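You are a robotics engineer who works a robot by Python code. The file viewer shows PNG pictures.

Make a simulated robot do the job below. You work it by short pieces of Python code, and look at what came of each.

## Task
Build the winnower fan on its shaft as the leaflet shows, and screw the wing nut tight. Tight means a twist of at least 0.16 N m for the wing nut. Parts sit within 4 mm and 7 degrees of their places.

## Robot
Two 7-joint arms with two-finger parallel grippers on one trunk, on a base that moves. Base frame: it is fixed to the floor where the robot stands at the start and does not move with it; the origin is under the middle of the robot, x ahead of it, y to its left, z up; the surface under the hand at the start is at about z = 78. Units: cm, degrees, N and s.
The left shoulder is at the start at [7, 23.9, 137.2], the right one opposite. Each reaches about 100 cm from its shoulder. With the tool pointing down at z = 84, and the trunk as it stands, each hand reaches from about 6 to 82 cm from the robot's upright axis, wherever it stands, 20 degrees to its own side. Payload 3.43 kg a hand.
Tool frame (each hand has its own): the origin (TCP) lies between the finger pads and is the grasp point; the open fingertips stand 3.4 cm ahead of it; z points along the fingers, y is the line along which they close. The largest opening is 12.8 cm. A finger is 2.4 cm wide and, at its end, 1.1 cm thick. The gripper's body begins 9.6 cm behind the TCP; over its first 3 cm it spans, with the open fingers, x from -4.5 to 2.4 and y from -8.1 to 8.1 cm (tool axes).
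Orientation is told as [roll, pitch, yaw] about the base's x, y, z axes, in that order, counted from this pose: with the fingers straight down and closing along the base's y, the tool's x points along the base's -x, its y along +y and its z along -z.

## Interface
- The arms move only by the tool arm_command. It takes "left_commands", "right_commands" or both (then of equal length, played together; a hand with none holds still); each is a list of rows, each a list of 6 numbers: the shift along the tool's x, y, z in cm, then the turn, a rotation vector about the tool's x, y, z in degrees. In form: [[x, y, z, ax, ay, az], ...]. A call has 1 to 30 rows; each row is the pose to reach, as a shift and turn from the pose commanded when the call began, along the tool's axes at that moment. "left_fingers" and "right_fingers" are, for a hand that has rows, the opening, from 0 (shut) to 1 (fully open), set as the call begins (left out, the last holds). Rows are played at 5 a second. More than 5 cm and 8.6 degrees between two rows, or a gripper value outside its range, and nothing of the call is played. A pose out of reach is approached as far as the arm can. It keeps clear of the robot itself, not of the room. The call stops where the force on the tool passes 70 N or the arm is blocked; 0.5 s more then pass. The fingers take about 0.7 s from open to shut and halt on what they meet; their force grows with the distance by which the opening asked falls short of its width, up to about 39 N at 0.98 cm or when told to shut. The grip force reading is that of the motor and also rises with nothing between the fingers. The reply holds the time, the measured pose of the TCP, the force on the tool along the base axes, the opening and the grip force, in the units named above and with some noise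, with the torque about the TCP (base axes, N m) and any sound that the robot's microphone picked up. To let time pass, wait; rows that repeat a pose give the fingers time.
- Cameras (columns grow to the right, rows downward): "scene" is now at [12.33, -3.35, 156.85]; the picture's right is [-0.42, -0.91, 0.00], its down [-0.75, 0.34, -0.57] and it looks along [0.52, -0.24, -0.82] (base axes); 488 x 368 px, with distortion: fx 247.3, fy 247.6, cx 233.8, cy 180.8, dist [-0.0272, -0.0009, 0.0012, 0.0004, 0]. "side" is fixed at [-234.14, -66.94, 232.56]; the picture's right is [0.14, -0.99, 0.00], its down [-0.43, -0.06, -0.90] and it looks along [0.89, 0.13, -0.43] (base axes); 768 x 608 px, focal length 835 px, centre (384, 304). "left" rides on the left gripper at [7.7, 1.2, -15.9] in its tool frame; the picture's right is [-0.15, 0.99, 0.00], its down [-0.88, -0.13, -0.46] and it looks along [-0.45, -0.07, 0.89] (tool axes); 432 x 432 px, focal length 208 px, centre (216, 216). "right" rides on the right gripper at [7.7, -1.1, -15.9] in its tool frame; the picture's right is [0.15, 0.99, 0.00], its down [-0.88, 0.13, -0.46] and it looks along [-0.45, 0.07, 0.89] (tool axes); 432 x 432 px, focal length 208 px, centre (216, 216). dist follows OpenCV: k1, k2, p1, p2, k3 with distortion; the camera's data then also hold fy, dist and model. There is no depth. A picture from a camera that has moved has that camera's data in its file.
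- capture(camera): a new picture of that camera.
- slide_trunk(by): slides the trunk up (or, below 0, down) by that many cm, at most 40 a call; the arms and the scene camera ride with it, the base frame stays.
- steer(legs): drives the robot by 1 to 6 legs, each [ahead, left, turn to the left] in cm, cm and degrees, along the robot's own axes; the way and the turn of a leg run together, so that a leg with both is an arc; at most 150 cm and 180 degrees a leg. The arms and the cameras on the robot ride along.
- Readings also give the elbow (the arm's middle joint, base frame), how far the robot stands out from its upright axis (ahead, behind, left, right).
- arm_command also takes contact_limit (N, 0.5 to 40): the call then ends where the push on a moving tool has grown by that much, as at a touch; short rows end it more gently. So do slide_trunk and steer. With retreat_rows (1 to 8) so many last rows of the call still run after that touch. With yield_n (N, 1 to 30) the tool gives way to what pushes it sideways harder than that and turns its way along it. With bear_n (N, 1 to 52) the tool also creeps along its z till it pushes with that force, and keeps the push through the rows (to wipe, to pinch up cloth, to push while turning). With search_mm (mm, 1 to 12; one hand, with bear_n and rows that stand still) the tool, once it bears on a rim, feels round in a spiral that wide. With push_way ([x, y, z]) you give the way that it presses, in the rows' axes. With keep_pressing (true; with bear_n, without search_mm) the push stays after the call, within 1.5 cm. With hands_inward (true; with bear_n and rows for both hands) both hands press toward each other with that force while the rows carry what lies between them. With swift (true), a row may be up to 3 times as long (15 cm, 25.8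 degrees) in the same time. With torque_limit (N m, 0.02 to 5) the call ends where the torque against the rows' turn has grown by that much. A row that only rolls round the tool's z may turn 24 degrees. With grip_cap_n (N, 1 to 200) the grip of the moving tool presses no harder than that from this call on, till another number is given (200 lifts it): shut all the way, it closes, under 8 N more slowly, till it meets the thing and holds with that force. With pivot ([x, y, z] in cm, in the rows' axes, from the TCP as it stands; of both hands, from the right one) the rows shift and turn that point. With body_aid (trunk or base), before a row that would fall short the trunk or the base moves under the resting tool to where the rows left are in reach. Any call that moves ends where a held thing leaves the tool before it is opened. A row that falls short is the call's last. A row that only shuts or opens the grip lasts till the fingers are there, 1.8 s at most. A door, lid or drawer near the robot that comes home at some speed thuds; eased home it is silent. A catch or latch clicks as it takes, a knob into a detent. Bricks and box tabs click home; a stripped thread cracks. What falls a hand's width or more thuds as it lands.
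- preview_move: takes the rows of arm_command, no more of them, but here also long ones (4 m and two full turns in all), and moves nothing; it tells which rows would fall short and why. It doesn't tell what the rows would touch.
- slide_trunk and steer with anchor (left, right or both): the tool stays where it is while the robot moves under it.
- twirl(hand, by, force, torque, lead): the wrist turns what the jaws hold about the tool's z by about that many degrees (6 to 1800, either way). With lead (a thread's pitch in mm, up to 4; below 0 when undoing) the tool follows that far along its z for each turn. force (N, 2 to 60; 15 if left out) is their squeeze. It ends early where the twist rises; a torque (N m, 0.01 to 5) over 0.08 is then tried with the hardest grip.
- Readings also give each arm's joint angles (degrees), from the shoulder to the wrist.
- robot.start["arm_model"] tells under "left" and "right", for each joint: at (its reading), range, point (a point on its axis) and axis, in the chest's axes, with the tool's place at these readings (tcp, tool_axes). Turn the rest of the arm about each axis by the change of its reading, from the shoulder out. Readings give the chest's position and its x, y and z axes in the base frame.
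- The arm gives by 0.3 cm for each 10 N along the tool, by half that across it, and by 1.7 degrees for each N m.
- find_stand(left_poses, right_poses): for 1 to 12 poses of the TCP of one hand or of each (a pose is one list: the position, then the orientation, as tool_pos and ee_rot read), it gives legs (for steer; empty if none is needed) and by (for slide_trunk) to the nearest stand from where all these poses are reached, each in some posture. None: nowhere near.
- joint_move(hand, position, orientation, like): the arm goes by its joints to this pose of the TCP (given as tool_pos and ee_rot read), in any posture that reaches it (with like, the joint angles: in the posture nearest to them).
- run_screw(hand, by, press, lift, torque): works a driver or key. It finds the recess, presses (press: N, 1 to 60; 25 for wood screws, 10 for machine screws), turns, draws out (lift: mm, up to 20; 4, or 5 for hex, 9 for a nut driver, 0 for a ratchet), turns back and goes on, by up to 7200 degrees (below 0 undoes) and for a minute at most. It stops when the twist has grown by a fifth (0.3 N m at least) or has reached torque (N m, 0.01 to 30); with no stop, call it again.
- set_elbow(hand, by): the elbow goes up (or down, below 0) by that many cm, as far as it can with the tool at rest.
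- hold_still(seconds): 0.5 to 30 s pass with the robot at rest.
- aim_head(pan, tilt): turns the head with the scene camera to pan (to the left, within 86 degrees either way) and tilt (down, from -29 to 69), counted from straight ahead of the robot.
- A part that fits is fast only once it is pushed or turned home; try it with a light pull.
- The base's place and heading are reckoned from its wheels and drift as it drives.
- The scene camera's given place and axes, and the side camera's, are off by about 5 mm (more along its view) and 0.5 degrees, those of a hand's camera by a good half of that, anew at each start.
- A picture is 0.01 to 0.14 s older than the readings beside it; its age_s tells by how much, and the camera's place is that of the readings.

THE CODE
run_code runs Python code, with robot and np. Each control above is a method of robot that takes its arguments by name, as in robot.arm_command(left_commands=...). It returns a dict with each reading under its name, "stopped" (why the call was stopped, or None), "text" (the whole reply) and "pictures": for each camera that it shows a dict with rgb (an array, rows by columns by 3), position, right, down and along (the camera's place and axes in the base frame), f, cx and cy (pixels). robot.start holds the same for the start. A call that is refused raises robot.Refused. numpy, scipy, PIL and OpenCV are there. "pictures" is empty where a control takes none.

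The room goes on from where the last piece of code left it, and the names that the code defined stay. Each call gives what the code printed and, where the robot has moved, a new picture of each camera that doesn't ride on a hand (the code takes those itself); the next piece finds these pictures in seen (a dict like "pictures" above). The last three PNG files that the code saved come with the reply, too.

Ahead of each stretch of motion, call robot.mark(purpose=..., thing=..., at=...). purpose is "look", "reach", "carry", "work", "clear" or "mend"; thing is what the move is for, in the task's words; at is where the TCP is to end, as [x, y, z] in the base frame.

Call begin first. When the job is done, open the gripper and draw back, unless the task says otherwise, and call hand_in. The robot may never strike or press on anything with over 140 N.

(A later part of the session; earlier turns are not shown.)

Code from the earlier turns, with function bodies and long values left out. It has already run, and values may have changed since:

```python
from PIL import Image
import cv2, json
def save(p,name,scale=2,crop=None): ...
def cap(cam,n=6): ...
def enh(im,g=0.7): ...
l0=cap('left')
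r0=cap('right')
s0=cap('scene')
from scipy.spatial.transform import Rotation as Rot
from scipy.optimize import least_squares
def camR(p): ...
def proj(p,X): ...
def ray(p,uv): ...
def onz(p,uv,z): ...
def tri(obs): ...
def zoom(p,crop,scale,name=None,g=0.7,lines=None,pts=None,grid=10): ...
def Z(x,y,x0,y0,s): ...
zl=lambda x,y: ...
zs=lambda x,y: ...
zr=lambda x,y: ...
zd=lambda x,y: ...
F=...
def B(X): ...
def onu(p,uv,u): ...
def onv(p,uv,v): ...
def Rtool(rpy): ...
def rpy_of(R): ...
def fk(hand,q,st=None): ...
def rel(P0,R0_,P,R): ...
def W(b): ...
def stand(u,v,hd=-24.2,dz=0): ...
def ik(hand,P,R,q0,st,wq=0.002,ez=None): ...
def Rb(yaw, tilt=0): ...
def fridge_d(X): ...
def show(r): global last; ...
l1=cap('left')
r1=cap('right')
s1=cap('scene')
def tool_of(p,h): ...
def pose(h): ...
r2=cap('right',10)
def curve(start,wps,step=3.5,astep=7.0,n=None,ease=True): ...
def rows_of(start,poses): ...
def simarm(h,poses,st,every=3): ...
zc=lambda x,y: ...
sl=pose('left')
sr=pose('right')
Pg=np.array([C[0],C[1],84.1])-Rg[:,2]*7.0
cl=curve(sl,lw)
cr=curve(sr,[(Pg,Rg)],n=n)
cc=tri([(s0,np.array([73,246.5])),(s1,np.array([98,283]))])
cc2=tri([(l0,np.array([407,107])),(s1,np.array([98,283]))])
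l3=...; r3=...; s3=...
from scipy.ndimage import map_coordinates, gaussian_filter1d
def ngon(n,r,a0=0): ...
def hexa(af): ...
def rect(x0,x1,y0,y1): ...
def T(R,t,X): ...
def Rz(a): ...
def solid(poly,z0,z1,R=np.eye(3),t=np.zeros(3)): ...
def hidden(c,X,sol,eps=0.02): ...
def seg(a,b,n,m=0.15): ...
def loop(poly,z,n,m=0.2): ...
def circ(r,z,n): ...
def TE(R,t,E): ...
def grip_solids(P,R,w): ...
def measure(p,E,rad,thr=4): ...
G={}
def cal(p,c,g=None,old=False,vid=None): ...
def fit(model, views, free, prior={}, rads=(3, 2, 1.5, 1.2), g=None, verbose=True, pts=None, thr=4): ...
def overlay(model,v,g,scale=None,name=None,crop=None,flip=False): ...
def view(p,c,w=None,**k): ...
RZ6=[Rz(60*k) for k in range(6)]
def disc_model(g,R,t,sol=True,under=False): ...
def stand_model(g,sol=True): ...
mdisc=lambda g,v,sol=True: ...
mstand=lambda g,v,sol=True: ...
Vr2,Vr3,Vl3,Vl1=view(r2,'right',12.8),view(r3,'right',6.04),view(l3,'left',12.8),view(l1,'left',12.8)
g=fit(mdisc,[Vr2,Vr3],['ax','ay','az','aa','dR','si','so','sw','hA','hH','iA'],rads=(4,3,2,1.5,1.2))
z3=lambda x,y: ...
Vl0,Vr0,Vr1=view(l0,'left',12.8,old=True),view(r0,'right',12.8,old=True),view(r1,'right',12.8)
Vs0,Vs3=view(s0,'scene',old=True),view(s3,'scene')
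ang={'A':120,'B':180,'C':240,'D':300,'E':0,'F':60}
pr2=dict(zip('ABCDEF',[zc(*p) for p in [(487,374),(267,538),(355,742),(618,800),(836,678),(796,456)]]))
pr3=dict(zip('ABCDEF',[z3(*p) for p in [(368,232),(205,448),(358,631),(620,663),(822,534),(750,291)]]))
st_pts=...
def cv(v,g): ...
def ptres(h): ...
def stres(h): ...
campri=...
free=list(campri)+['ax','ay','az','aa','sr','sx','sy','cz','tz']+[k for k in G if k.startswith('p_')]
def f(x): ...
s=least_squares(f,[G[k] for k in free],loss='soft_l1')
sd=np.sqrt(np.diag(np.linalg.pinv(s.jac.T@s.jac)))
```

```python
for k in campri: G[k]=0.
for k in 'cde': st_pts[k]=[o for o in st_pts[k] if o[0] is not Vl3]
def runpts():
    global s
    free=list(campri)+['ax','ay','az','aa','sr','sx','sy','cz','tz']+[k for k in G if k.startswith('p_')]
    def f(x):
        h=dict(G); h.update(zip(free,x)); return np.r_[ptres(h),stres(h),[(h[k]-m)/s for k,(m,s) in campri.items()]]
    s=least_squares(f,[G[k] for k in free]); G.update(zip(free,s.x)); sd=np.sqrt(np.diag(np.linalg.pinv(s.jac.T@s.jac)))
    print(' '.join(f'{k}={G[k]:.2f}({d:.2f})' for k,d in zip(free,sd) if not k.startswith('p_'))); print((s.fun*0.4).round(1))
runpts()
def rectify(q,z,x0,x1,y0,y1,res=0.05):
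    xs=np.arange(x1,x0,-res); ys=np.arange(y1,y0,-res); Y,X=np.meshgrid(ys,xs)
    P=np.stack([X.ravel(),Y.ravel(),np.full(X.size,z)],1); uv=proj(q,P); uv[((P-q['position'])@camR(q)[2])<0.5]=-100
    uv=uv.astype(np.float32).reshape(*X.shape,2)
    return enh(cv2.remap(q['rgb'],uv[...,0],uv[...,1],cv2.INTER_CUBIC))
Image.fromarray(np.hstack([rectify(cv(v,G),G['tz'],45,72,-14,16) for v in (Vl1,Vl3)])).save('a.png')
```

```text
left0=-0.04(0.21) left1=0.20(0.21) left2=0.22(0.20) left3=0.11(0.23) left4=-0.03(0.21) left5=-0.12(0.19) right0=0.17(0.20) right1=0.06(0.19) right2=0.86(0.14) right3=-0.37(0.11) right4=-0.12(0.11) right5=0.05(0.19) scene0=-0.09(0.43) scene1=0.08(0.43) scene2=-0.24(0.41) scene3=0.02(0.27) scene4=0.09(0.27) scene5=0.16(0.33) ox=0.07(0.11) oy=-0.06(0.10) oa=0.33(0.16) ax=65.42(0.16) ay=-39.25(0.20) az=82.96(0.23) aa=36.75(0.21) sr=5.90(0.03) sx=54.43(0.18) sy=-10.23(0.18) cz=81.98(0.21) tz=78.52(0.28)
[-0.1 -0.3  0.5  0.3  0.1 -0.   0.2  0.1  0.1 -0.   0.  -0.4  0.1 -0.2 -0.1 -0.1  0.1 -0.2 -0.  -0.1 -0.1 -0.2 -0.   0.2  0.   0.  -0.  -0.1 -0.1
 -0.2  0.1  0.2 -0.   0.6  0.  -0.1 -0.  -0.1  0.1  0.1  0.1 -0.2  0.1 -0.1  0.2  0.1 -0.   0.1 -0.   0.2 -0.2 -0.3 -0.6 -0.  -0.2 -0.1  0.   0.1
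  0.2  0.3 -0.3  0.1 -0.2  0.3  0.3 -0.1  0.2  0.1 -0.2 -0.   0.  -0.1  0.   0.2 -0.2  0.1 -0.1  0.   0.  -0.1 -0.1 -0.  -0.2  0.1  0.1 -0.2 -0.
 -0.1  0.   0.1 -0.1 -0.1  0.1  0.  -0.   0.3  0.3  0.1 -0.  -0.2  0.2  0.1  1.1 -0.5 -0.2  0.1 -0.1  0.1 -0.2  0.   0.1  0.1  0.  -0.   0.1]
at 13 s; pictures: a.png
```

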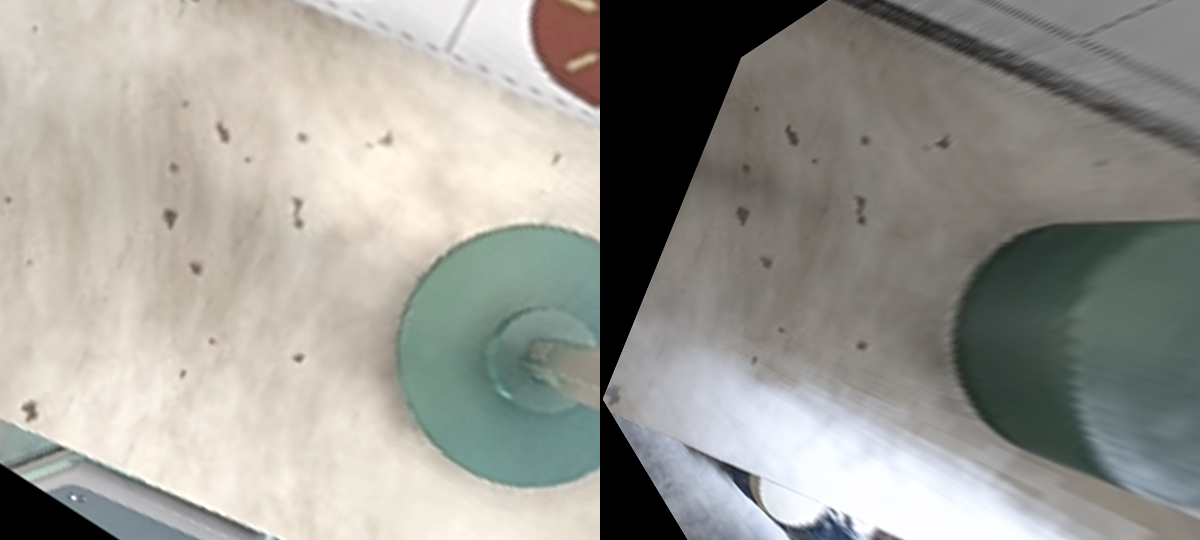

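```python
pairs=[((169,218),(742,215)),((195,268),(766,262)),((298,357),(861,345)),((302,137),(864,140)),((387,139),(943,143)),((223,132),(791,135)),((30,410),(613,395)),((182,374),(754,360)),((173,167),(745,169))]
for k in 'cde': st_pts.pop(k); G.pop('p_x'+k); G.pop('p_y'+k)
for i,(a,b) in enumerate(pairs):
    Xa=[72-a[1]*.05,16-a[0]*.05,G['tz']]; Xb=[72-b[1]*.05,16-(b[0]-600)*.05,G['tz']]
    st_pts[str(i)]=[(Vl1,proj(cv(Vl1,G),Xa)[0]),(Vl3,proj(cv(Vl3,G),Xb)[0])]; G[f'p_x{i}'],G[f'p_y{i}']=Xa[:2]
runpts()
G.update(hA=3.9,si=4.45,so=7.35,sw=.72,iA=1.95,hH=2.0,bz=79.9,xA=1.8,bR=6.1,cR=2.25)
# hex angle of the shaft from the three foot corners seen in r2
for uv in [(632,386),(535,462),(514,547)]:
    d=onz(cv(Vr2,G),Z(*uv,290,0,9),G['cz'])[:2]-[G['sx'],G['sy']]; print(np.linalg.norm(d),(np.degrees(np.arctan2(d[1],d[0]))-30)%60)
g=fit(mdisc,[Vr2,Vr3,Vl0,Vr0],['ax','ay','az','aa','dR','si','so','sw','hA','hH','iA'],rads=(3,2,1.5,1.2))
overlay(mdisc,Vr3,g,name='a.png'); G.update(g)
overlay(mstand,Vr2,G,name='b.png');overlay(mstand,Vl3,G,name='c.png');
```

```text
left0=0.03(0.17) left1=0.28(0.17) left2=0.35(0.18) left3=0.18(0.17) left4=-0.01(0.19) left5=-0.33(0.16) right0=0.19(0.17) right1=-0.07(0.17) right2=1.01(0.12) right3=-0.30(0.10) right4=-0.02(0.11) right5=-0.03(0.20) scene0=-0.10(0.43) scene1=0.12(0.43) scene2=-0.31(0.40) scene3=0.04(0.26) scene4=0.09(0.27) scene5=0.16(0.33) ox=0.05(0.10) oy=-0.11(0.11) oa=0.31(0.23) ax=65.50(0.16) ay=-39.39(0.17) az=82.70(0.18) aa=36.61(0.22) sr=5.93(0.03) sx=54.52(0.17) sy=-10.28(0.15) cz=82.02(0.19) tz=78.00(0.16)
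[-0.  -0.3  0.6  0.3  0.1 -0.1  0.1  0.1  0.1  0.   0.  -0.4  0.1 -0.3 -0.2 -0.1  0.1 -0.2 -0.1 -0.  -0.1 -0.2 -0.   0.1 -0.   0.1  0.  -0.1 -0.1
 -0.1  0.1  0.2 -0.1  0.5  0.1 -0.1 -0.  -0.1  0.1  0.2  0.2 -0.2  0.1 -0.1  0.2  0.  -0.   0.1 -0.   0.3 -0.1 -0.3 -0.6  0.  -0.2 -0.2  0.   0.1
  0.2  0.3  0.1  0.2 -0.2 -0.1 -0.  -0.2 -0.1 -0.  -0.1  0.1 -0.2 -0.1  0.3  0.1 -0.2  0.2  0.1  0.1 -0.1 -0.1 -0.1 -0.   0.   0.1 -0.  -0.  -0.
  0.  -0.  -0.   0.1 -0.   0.   0.1  0.1  0.1 -0.1  0.  -0.   0.  -0.  -0.   0.2  0.1 -0.   0.  -0.1 -0.1  0.  -0.1  0.1  0.1 -0.1  0.1 -0.1 -0.2
  0.1  0.1  0.   0.4  0.5  0.2 -0.  -0.4  0.2 -0.1  1.3 -0.4 -0.  -0.  -0.1  0.1 -0.2  0.   0.1  0.1  0.  -0.   0.1]
1.0866764813447731 55.08520234402931
0.9917708605267923 7.65438152880202
1.0716027661340477 3.602641209757124
ax=65.54(0.01) ay=-39.45(0.01) az=82.69(0.01) aa=36.53(0.05) dR=8.99(0.01) si=4.37(0.01) so=7.45(0.01) sw=0.86(0.01) hA=3.77(0.01) hH=2.20(0.01) iA=2.05(0.02)
n,med px [(170, 0.13), (154, 0.15), (167, 0.16), (111, 0.21)]
at 13 s; pictures: a.png, b.png, c.png
```

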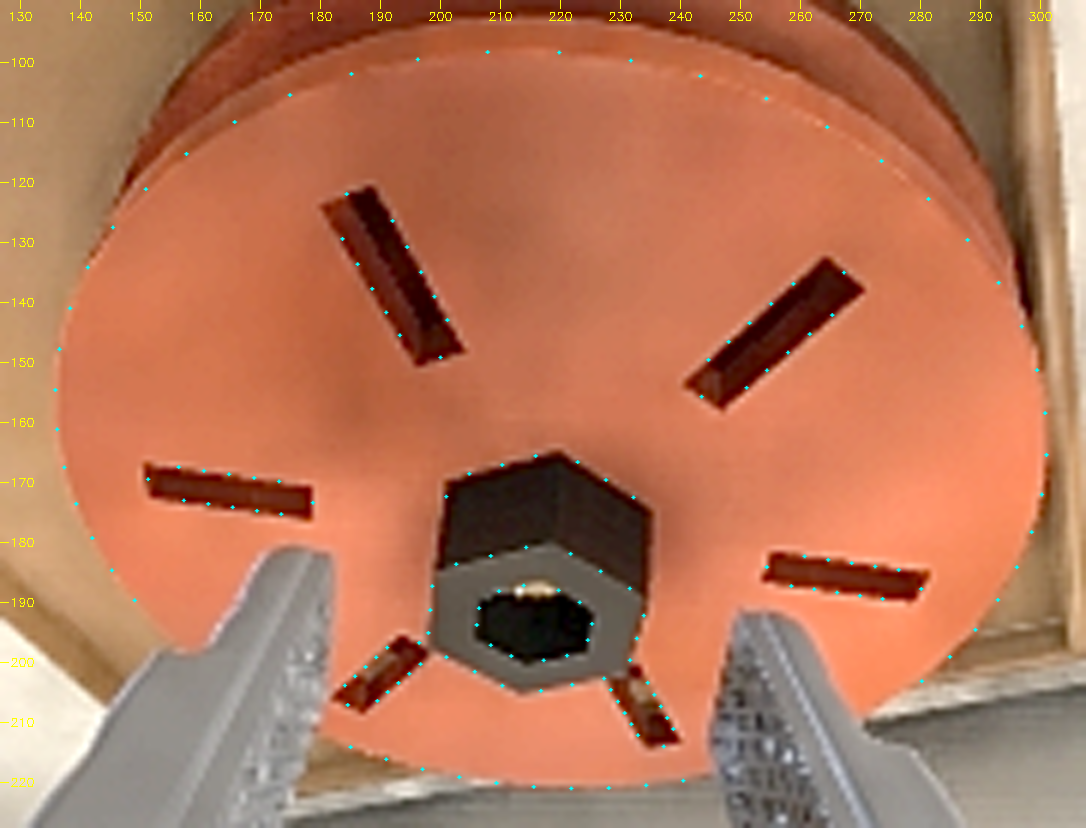

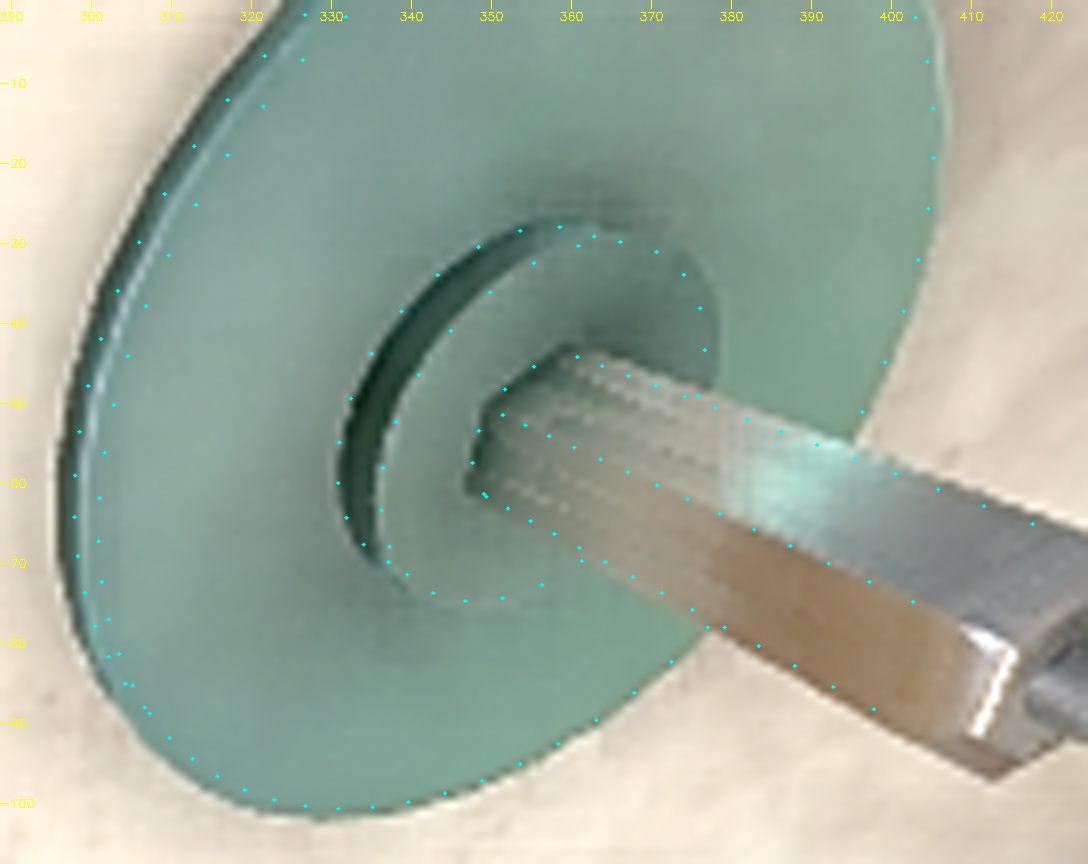

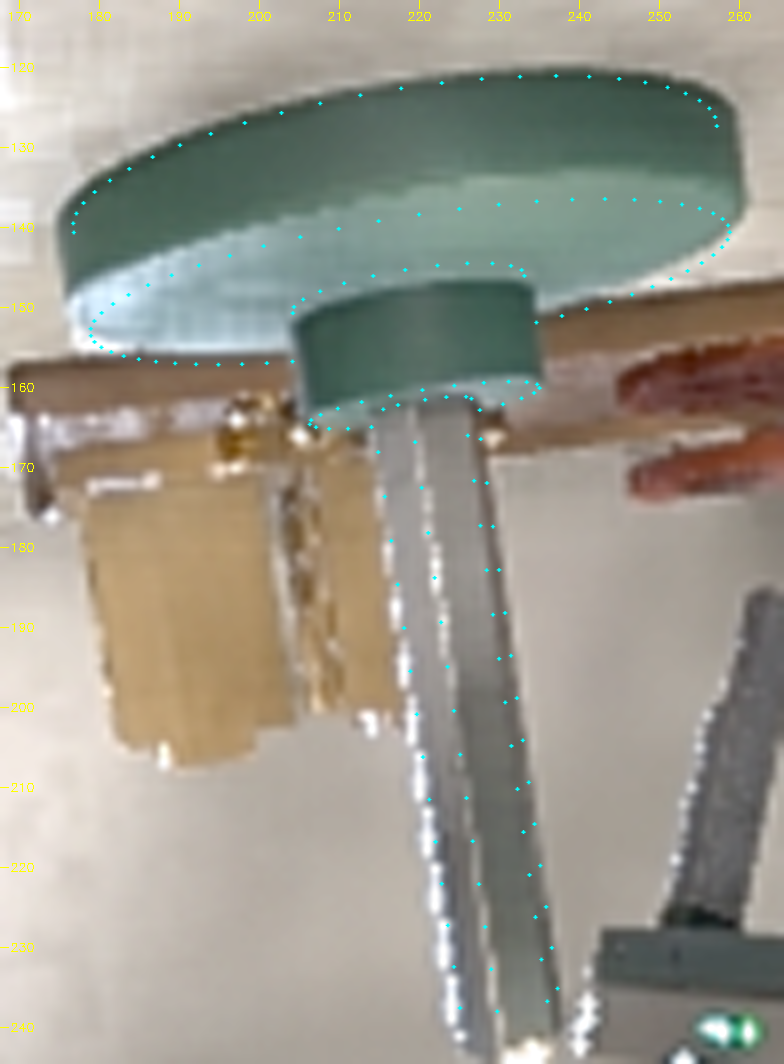

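```python
def stand_model(g,sol=True):
    R=Rz(g['xa']); t=np.array([g['sx'],g['sy'],0]); H=hexa(g['xA'])
    E=[circ(g['bR'],g['bz'],60),circ(g['bR'],g['tz'],60),circ(g['cR'],g['cz'],24),circ(g['cR'],g['bz2'],24),loop(H,g['cz'],2,0.3)]+[seg([*h,g['cz']],[*h,g['xz']],14,0.06) for h in H]
    S=[solid(ngon(48,g['bR']),g['tz'],g['bz'],R,t),solid(ngon(32,g['cR']),g['bz'],g['cz'],R,t),solid(H,g['cz'],g['xz']+0.3,R,t)] if sol else []
    return TE(R,t,np.vstack(E)),S
G.update(bz=79.6,bz2=80.2,bR=6.3,cR=2.3,xA=1.85,xa=3.,xz=95.)
def mboth(g,v,sol=True):
    a=mdisc(g,v,sol) if 'd' in v['m'] else None; b=mstand(g,v,sol) if 's' in v['m'] else None
    L=[x for x in (a,b) if x]; return np.vstack([x[0] for x in L]),sum([x[1] for x in L],[])
Vr2['m']='ds';Vr3['m']='d';Vl0['m']='ds';Vr0['m']='d';Vl1['m']='s';Vl3['m']='s';Vs0['m']='ds';Vs3['m']='s'
scr={'left':[(131,751),(299,731),(745,683),(942,659)],'right':[(100,712),(318,735),(801,782),(982,797)]}
G.update(p_gx=2.4,p_gz=-10.5,p_ga=7.5,p_gb=4.)
def scres(h):
    r=[]
    for c,v in (('left',Vl3),('right',Vr3)):
        P,R=tool_of(v['p'],c); q=cal(v['p'],c,h)
        X=np.array([[h['p_gx'],y,h['p_gz']] for y in (-h['p_ga'],-h['p_gb'],h['p_gb'],h['p_ga'])])
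        r+=list((proj(q,X@R.T+P)-np.array([Z(*u,0,0,2.5) for u in scr[c]])).ravel())
    return np.array(r)/1.0
for c,v in (('left',Vl3),('right',Vr3)):
    P,R=tool_of(v['p'],c); q=cv(v,G)
    for u in scr[c]:
        o=R.T@(q['position']-P); d=R.T@ray(q,Z(*u,0,0,2.5)); print(c,o+d*(2.4-o[0])/d[0])
vs=[Vr2,Vr3,Vl0,Vr0,Vl1,Vl3,Vs0]
free=list(campri)+['ax','ay','az','aa','dR','si','so','sw','hA','hH','iA','sx','sy','cz','tz','bR','bz','bz2','cR','xA','xa']+[k for k in G if k.startswith('p_x') or k.startswith('p_y')]
g=fit(mboth,vs,free,campri,rads=(2.5,1.5,1.2),pts=stres); G.update(g)
overlay(mstand,Vr2,G,name='a.png',crop=(290,0,432,110));overlay(mstand,Vl3,G,name='b.png',crop=(165,110,275,260));overlay(mstand,Vl1,G,name='c.png');
```

```text
left [  2.4   -5.24 -10.69]
left [  2.4   -2.84 -10.69]
left [  2.4    3.   -10.77]
left [  2.4    5.37 -10.76]
right [  2.4   -5.03 -10.68]
right [  2.4   -2.67 -10.7 ]
right [  2.4    3.08 -10.67]
right [  2.4    5.48 -10.61]
left0=0.05(0.12) left1=0.28(0.11) left2=0.45(0.09) left3=0.16(0.04) left4=0.06(0.07) left5=-0.42(0.05) right0=0.24(0.10) right1=-0.13(0.13) right2=0.95(0.06) right3=-0.26(0.03) right4=-0.04(0.03) right5=-0.06(0.06) scene0=-0.85(0.22) scene1=0.15(0.30) scene2=-0.43(0.15) scene3=0.02(0.19) scene4=-0.34(0.12) scene5=-0.02(0.09) ox=0.08(0.04) oy=-0.17(0.04) oa=0.60(0.06) ax=65.57(0.09) ay=-39.38(0.07) az=82.68(0.13) aa=36.61(0.06) dR=8.99(0.01) si=4.37(0.01) so=7.45(0.02) sw=0.87(0.01) hA=3.77(0.01) hH=2.19(0.01) iA=2.05(0.02) sx=54.53(0.10) sy=-10.20(0.06) cz=82.05(0.11) tz=78.05(0.11) bR=6.42(0.01) bz=79.60(0.11) bz2=80.25(0.11) cR=2.36(0.01) xA=1.97(0.01) xa=1.87(0.39)
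n,med px [(307, 0.13), (155, 0.13), (296, 0.13), (106, 0.16), (165, 0.14), (172, 0.26), (337, 0.13)]
at 13 s; pictures: a.png, b.png, c.png
```

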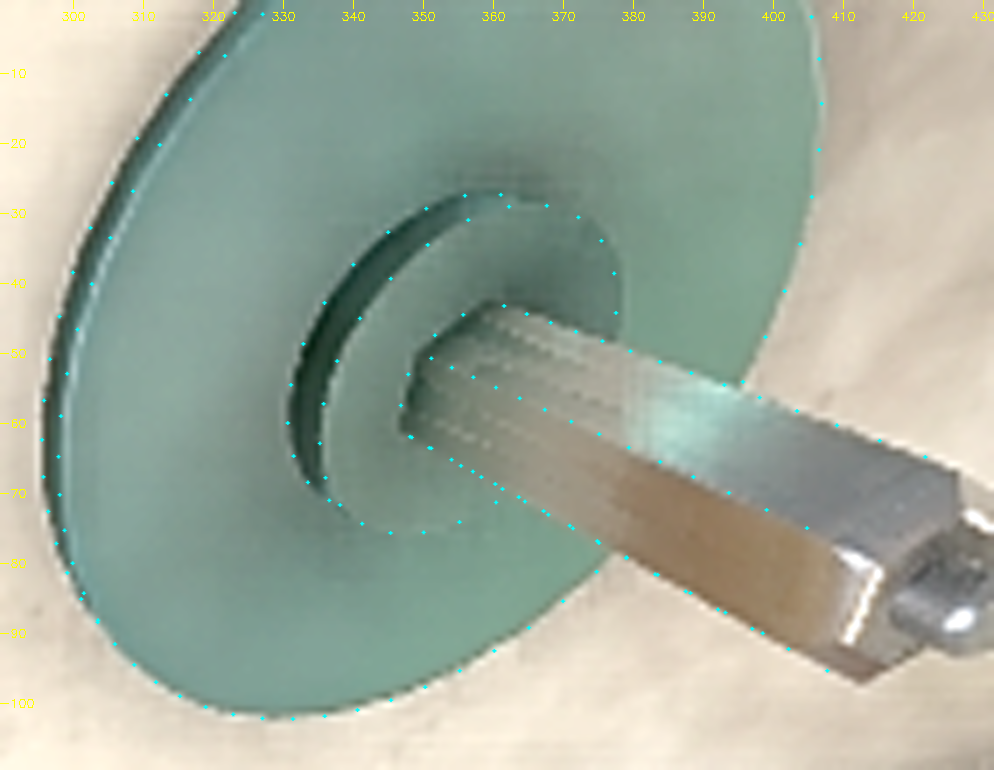

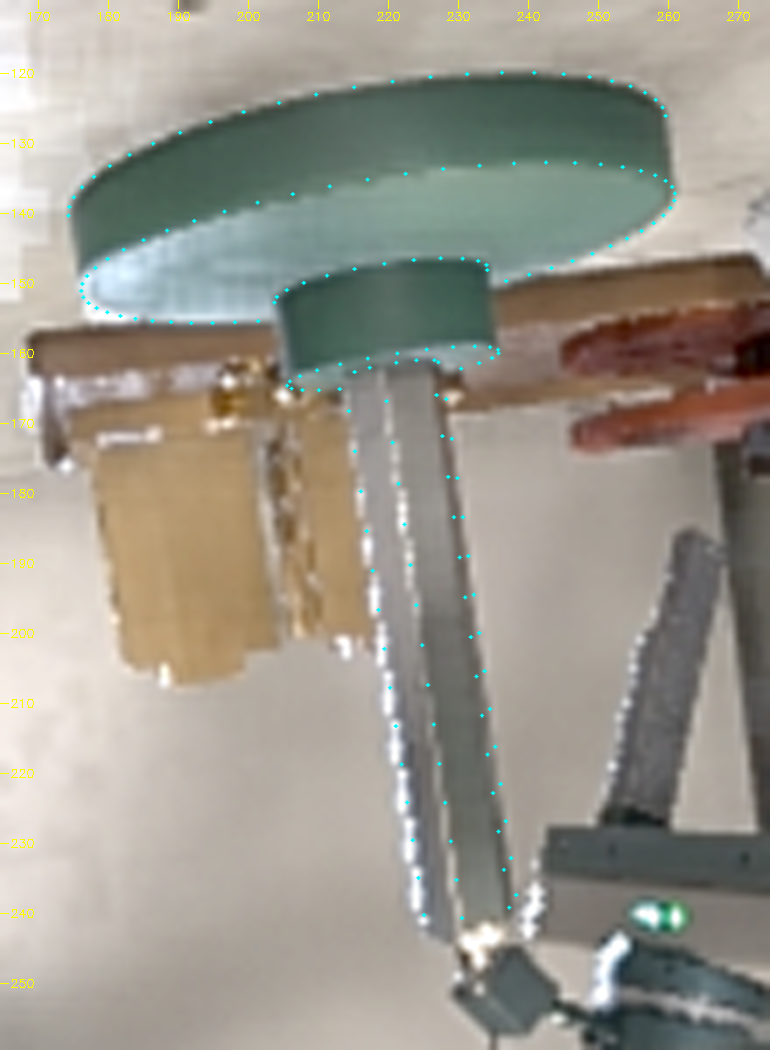

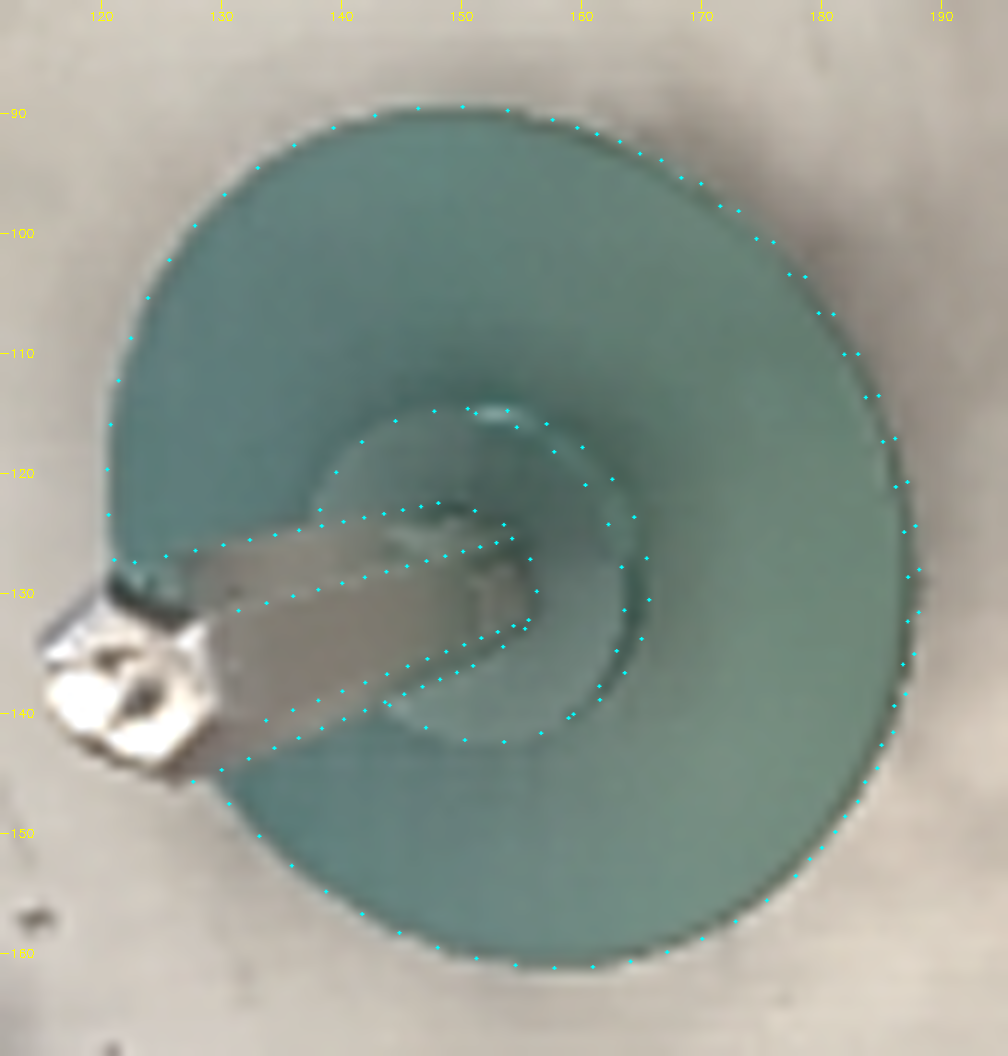

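```python
G.update(p_gx=2.4,p_gz=-10.7,p_ga=5.3,p_gb=2.9)
free2=free+['p_gx','p_gz','p_ga','p_gb']
g=fit(mboth,vs,free2,campri,rads=(1.5,1.2),pts=lambda h:np.r_[stres(h),scres(h)]); G.update(g); print(scres(G),G['p_gx'])
def straight(v,g,z0=81,z1=98.5,w=2.0,res=0.02,n=None):
    q=cv(v,g); c=np.array([g['sx'],g['sy'],0]); d=q['position']-c; d[2]=0; D=np.linalg.norm(d); d/=D; e=np.cross([0,0,1],d)
    zs_=np.arange(z1,z0,-res); ys=np.arange(-w,w,res); Y,Zz=np.meshgrid(ys,zs_)
    P=c+Y.ravel()[:,None]*e+Zz.ravel()[:,None]*np.array([0,0,1]); uv=proj(q,P).astype(np.float32).reshape(*Y.shape,2)
    im=enh(cv2.remap(q['rgb'],uv[...,0],uv[...,1],cv2.INTER_CUBIC)); im=np.ascontiguousarray(im)
    H=T(Rz(g['xa']),0,np.c_[hexa(g['xA']),np.zeros(6)])
    for h in H:
        if h@d>-0.3:
            y=(h@e)*D/(D-h@d); x=int((y+w)/res)
            for z in range(0,len(zs_),40): cv2.line(im,(x,z),(x,z+4),(255,0,255),1)
    for z in range(int(z0)+1,int(z1)+1): cv2.putText(im,f'-{z}',(0,int((z1-z)/res)+4),0,0.4,(255,255,0),1)
    return im
Image.fromarray(np.hstack([straight(v,G) for v in (Vr2,Vl3,Vl1,Vl0,Vr0,Vs3)])).save('a.png')
```

```text
left0=-0.13(0.03) left1=0.12(0.05) left2=0.55(0.05) left3=0.16(0.04) left4=0.04(0.04) left5=-0.36(0.04) right0=0.05(0.02) right1=-0.28(0.05) right2=1.02(0.03) right3=-0.28(0.02) right4=-0.06(0.03) right5=-0.03(0.05) scene0=-0.63(0.18) scene1=0.19(0.30) scene2=-0.34(0.12) scene3=0.06(0.18) scene4=-0.32(0.11) scene5=0.05(0.09) ox=0.02(0.02) oy=-0.11(0.02) oa=0.55(0.05) ax=65.42(0.02) ay=-39.50(0.03) az=82.51(0.05) aa=36.64(0.06) dR=9.00(0.01) si=4.38(0.01) so=7.45(0.02) sw=0.87(0.01) hA=3.77(0.01) hH=2.19(0.01) iA=2.04(0.02) sx=54.37(0.02) sy=-10.31(0.02) cz=81.88(0.03) tz=77.87(0.03) bR=6.42(0.01) bz=79.42(0.03) bz2=80.08(0.03) cR=2.36(0.01) xA=1.97(0.01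) xa=1.87(0.39)
n,med px [(309, 0.13), (153, 0.13), (296, 0.13), (129, 0.14), (165, 0.14), (172, 0.29), (338, 0.13)]
[ 0.01  0.41 -0.01  0.46 -0.35 -1.43  0.15 -1.23  0.13 -0.05 -0.18 -0.45 -0.06  0.32 -0.16  1.64] 2.7475223490909175
at 13 s; pictures: a.png
```

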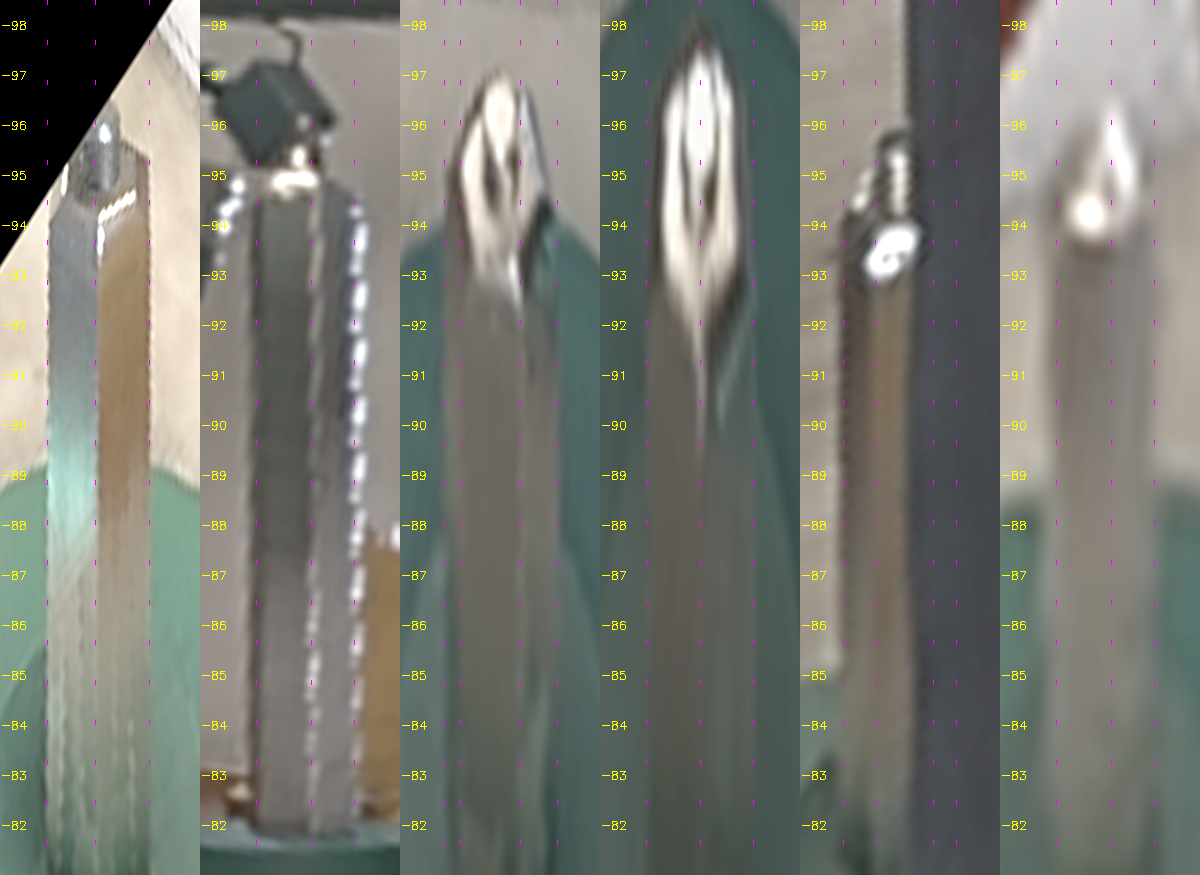

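```python
G['xa']=5.2; G['xz']=94.3; G['dT']=0.8
def brief(r,h='right'):
    global last
    last=r
    print('t',r['clock'],'stop:',r['stopped'],'| pos',r[h+'_tool_pos'],r[h+'_ee_rot'],'F',r[h+'_ft_force'],'T',r[h+'_wrist_torque'],'grip',r[h+'_grip_width'],r[h+'_gripper_force'],'elbow',B(np.array(r[h+'_elbow'])).round(0),fridge_d(np.array(r[h+'_elbow'])).round(0),'q',np.round(r[h+'_joint angles']))
    skip=('clock','left_','right_','trunk travel','robot x','stands out','chest','head pan','left joints allow','right joints allow')
    for l in r['text'].split('\n'):
        if not l.startswith(skip) or 'mean' in l: print('   >',l)
    return r
def move(wps,h='right',fingers=None,step=3.5,astep=7.0,n=None,ease=True,hold=0,**kw):
    s=pose(h); c=curve(s,wps,step,astep,n,ease); c=c+[c[-1]]*hold
    a={h+'_commands':rows_of(s,c)}
    if fingers is not None: a[h+'_fingers']=fingers
    return brief(robot.arm_command(**a,**kw),h)
def grip(v,h='right',**kw): return brief(robot.arm_command(**{h+'_commands':[[0]*6],h+'_fingers':v},**kw),h)
Rg=Rb(G['aa']-90,30); Pg=np.array([G['ax'],G['ay'],G['az']+1.42])-Rg[:,2]*2.7
robot.mark(purpose='reach',thing='first disc',at=list(Pg))
r=move([(Pg,Rg)],step=1.5,contact_limit=6)
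print(pose('right')[0],Pg,rpy_of(pose('right')[1]))
r4=cap('right'); zoom(r4,(110,60,330,250),5,'a.png');
```

```text
t 14.8 stop: None | pos [64.59, -38.36, 86.31] [0.0, -30.2, -53.7] F [0.3, 1.6, 2.0] T [0.02, -0.04, 0.01] grip 6.04 0.1 elbow [ 35. -18. 115.] 25.0 q [ 51.  34. -67.  70.  31. -67.  71.]
[ 64.7  -38.38  86.4 ] [ 64.62 -38.42  86.26] [ -0.04 -30.14 -53.78]
at 15 s; pictures: scene, side, a.png
```

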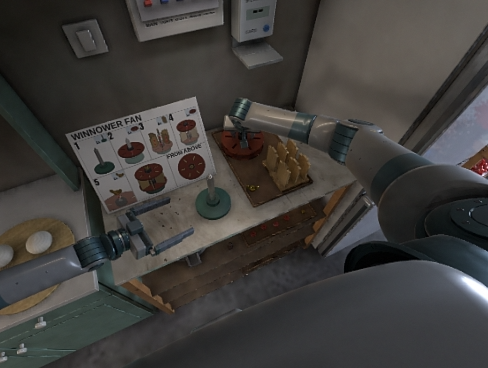

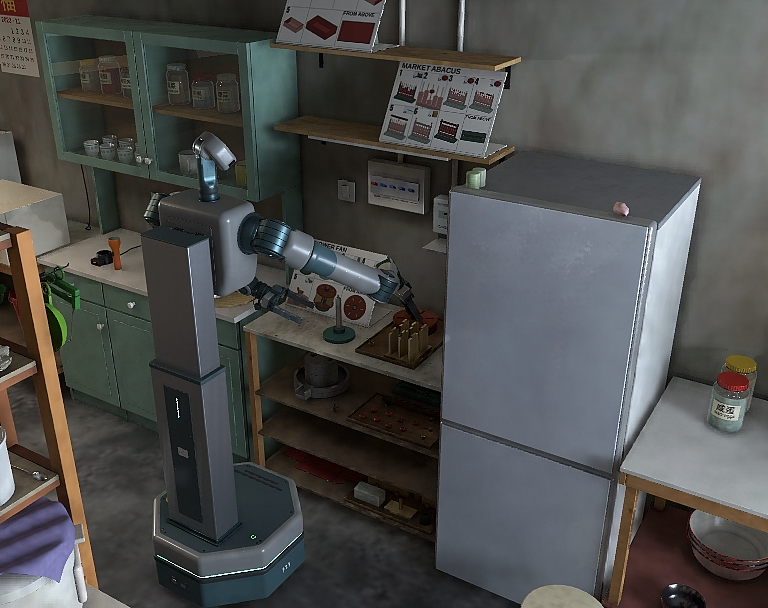

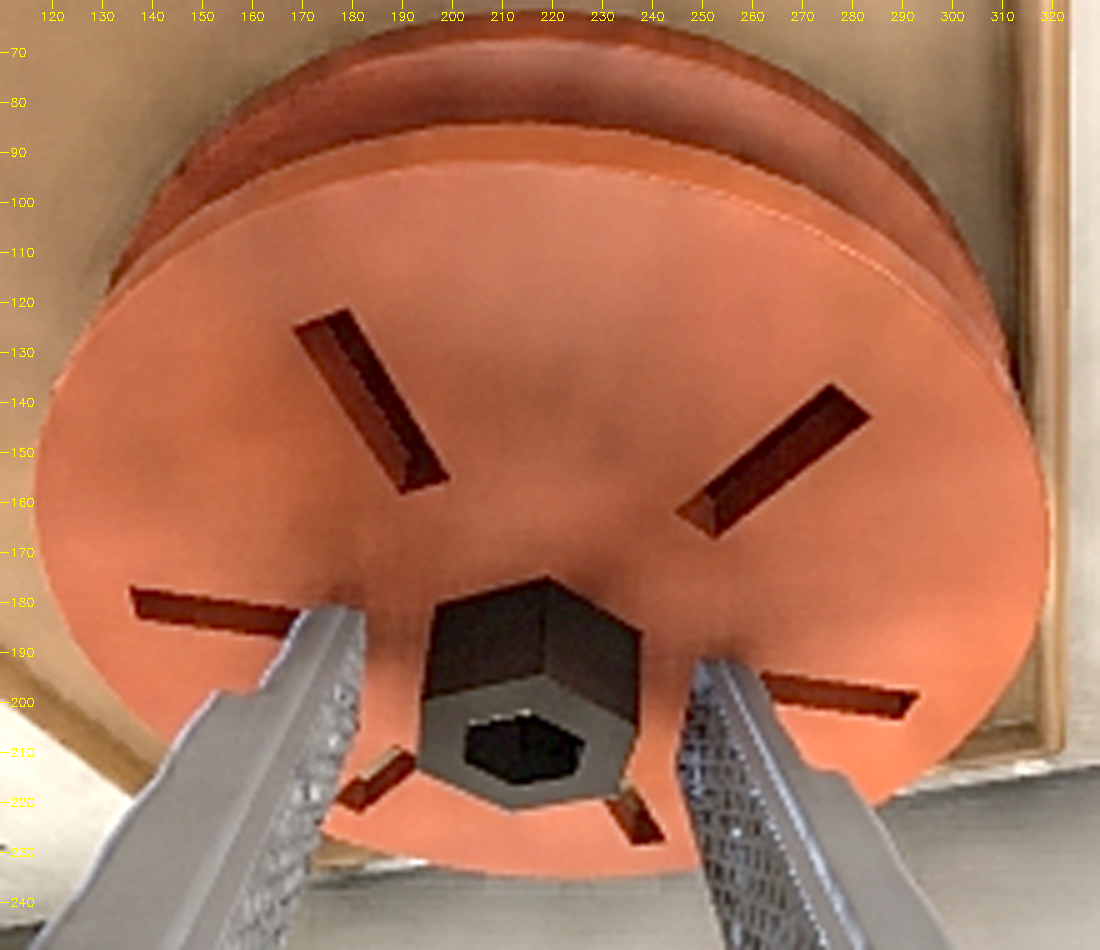

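```python
Vr4=view(r4,'right',6.04,m='d')
g=fit(mdisc,[Vr4],['ax','ay','az','aa'],rads=(3,2,1.2))
P,R=tool_of(r4,'right'); q=cv(Vr4,G)
tips=[np.array([[1.2,y,-3],[1.2,y,3.4],[-1.2,y,3.4],[-1.2,y,-3]])@R.T+P for y in (-3.02,3.02,-4.12,4.12)]
zoom(q,(150,160,290,260),8,'a.png',lines=tips); print([t[1:3,2] for t in tips])
l4=cap('left'); zoom(cv(view(l4,'left'),G),(235,140,300,230),12,'b.png',lines=tips[:2]);
```

```text
ax=65.51(0.01) ay=-39.41(0.01) az=82.62(0.01) aa=36.53(0.06)
n,med px [(147, 0.17)]
[array([82.86, 84.07]), array([82.86, 84.06]), array([82.86, 84.07]), array([82.86, 84.06])]
at 15 s; pictures: a.png, b.png
```

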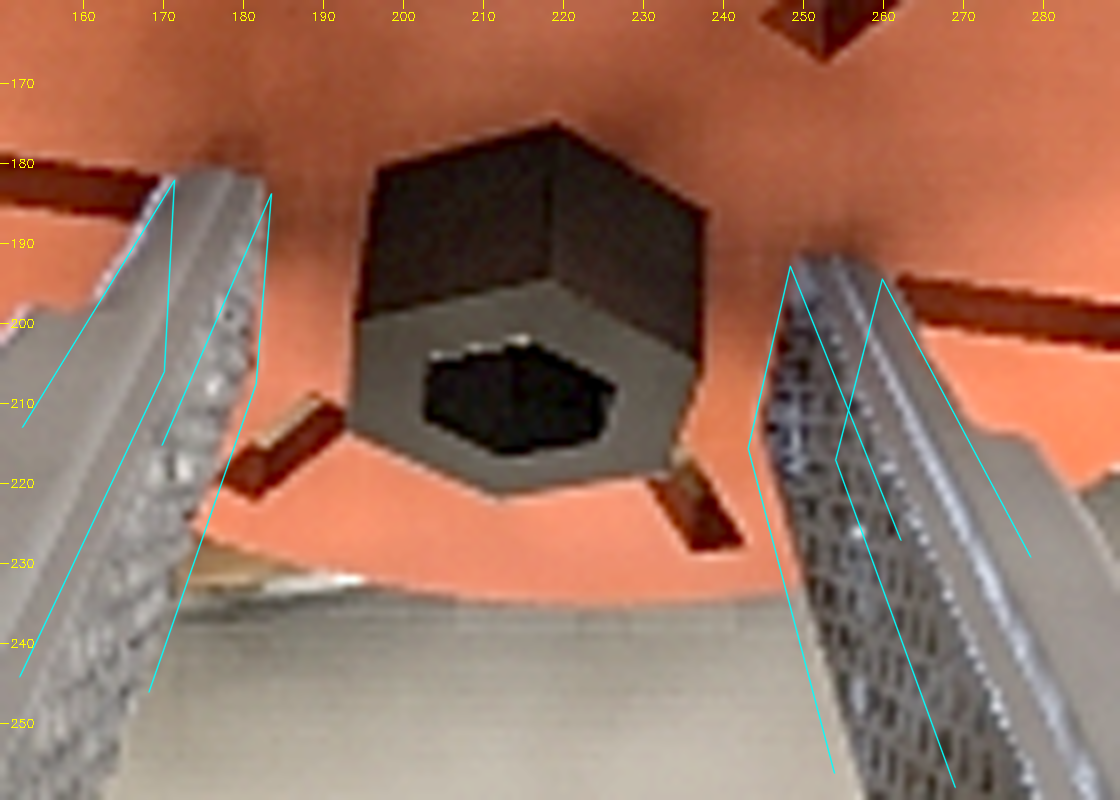

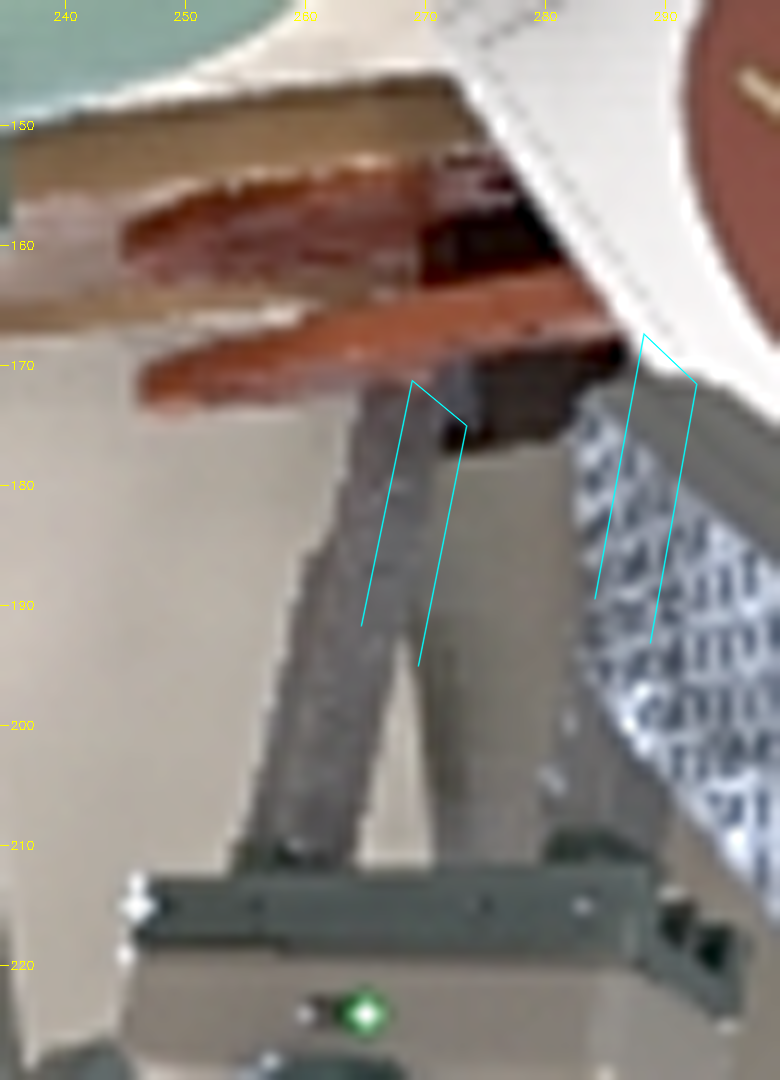

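```python
r=grip(0.0)
r5=cap('right'); Vr5=view(r5,'right',r['right_grip_width'],m='d')
g=fit(mdisc,[Vr5],['ax','ay','az','aa'],rads=(3,2,1.2))
if 3.3<r['right_grip_width']<4.0:
    P,R=pose('right')
    robot.mark(purpose='carry',thing='first disc',at=[53.2,-9.5,102])
    r=move([(P+[0,0,5.5],R)],step=1.6)
    r6=cap('right',8); Vr6=view(r6,'right',r['right_grip_width'],m='d'); save(enh(r6['rgb']),'a.png',2.5)
```

```text
t 15.8 stop: None | pos [64.59, -38.36, 86.32] [0.0, -30.2, -53.8] F [-1.3, -0.1, 2.6] T [0.0, -0.02, 0.0] grip 3.77 38.3 elbow [ 35. -18. 115.] 24.0 q [ 51.  34. -67.  70.  31. -67.  71.]
   > left_mean force: [0.01, -0.22, -0.3]
   > right_mean force: [-0.85, 0.2, 3.04]
ax=65.48(0.01) ay=-39.43(0.01) az=82.63(0.01) aa=36.52(0.07)
n,med px [(125, 0.2)]
t 17.3 stop: None | pos [64.69, -38.49, 91.67] [0.0, -30.1, -53.7] F [-0.4, 0.4, -1.9] T [0.03, 0.01, 0.0] grip 3.77 39.4 elbow [ 35. -20. 117.] 23.0 q [ 54.  37. -66.  77.  34. -73.  71.]
at 17 s; pictures: scene, side, a.png
```

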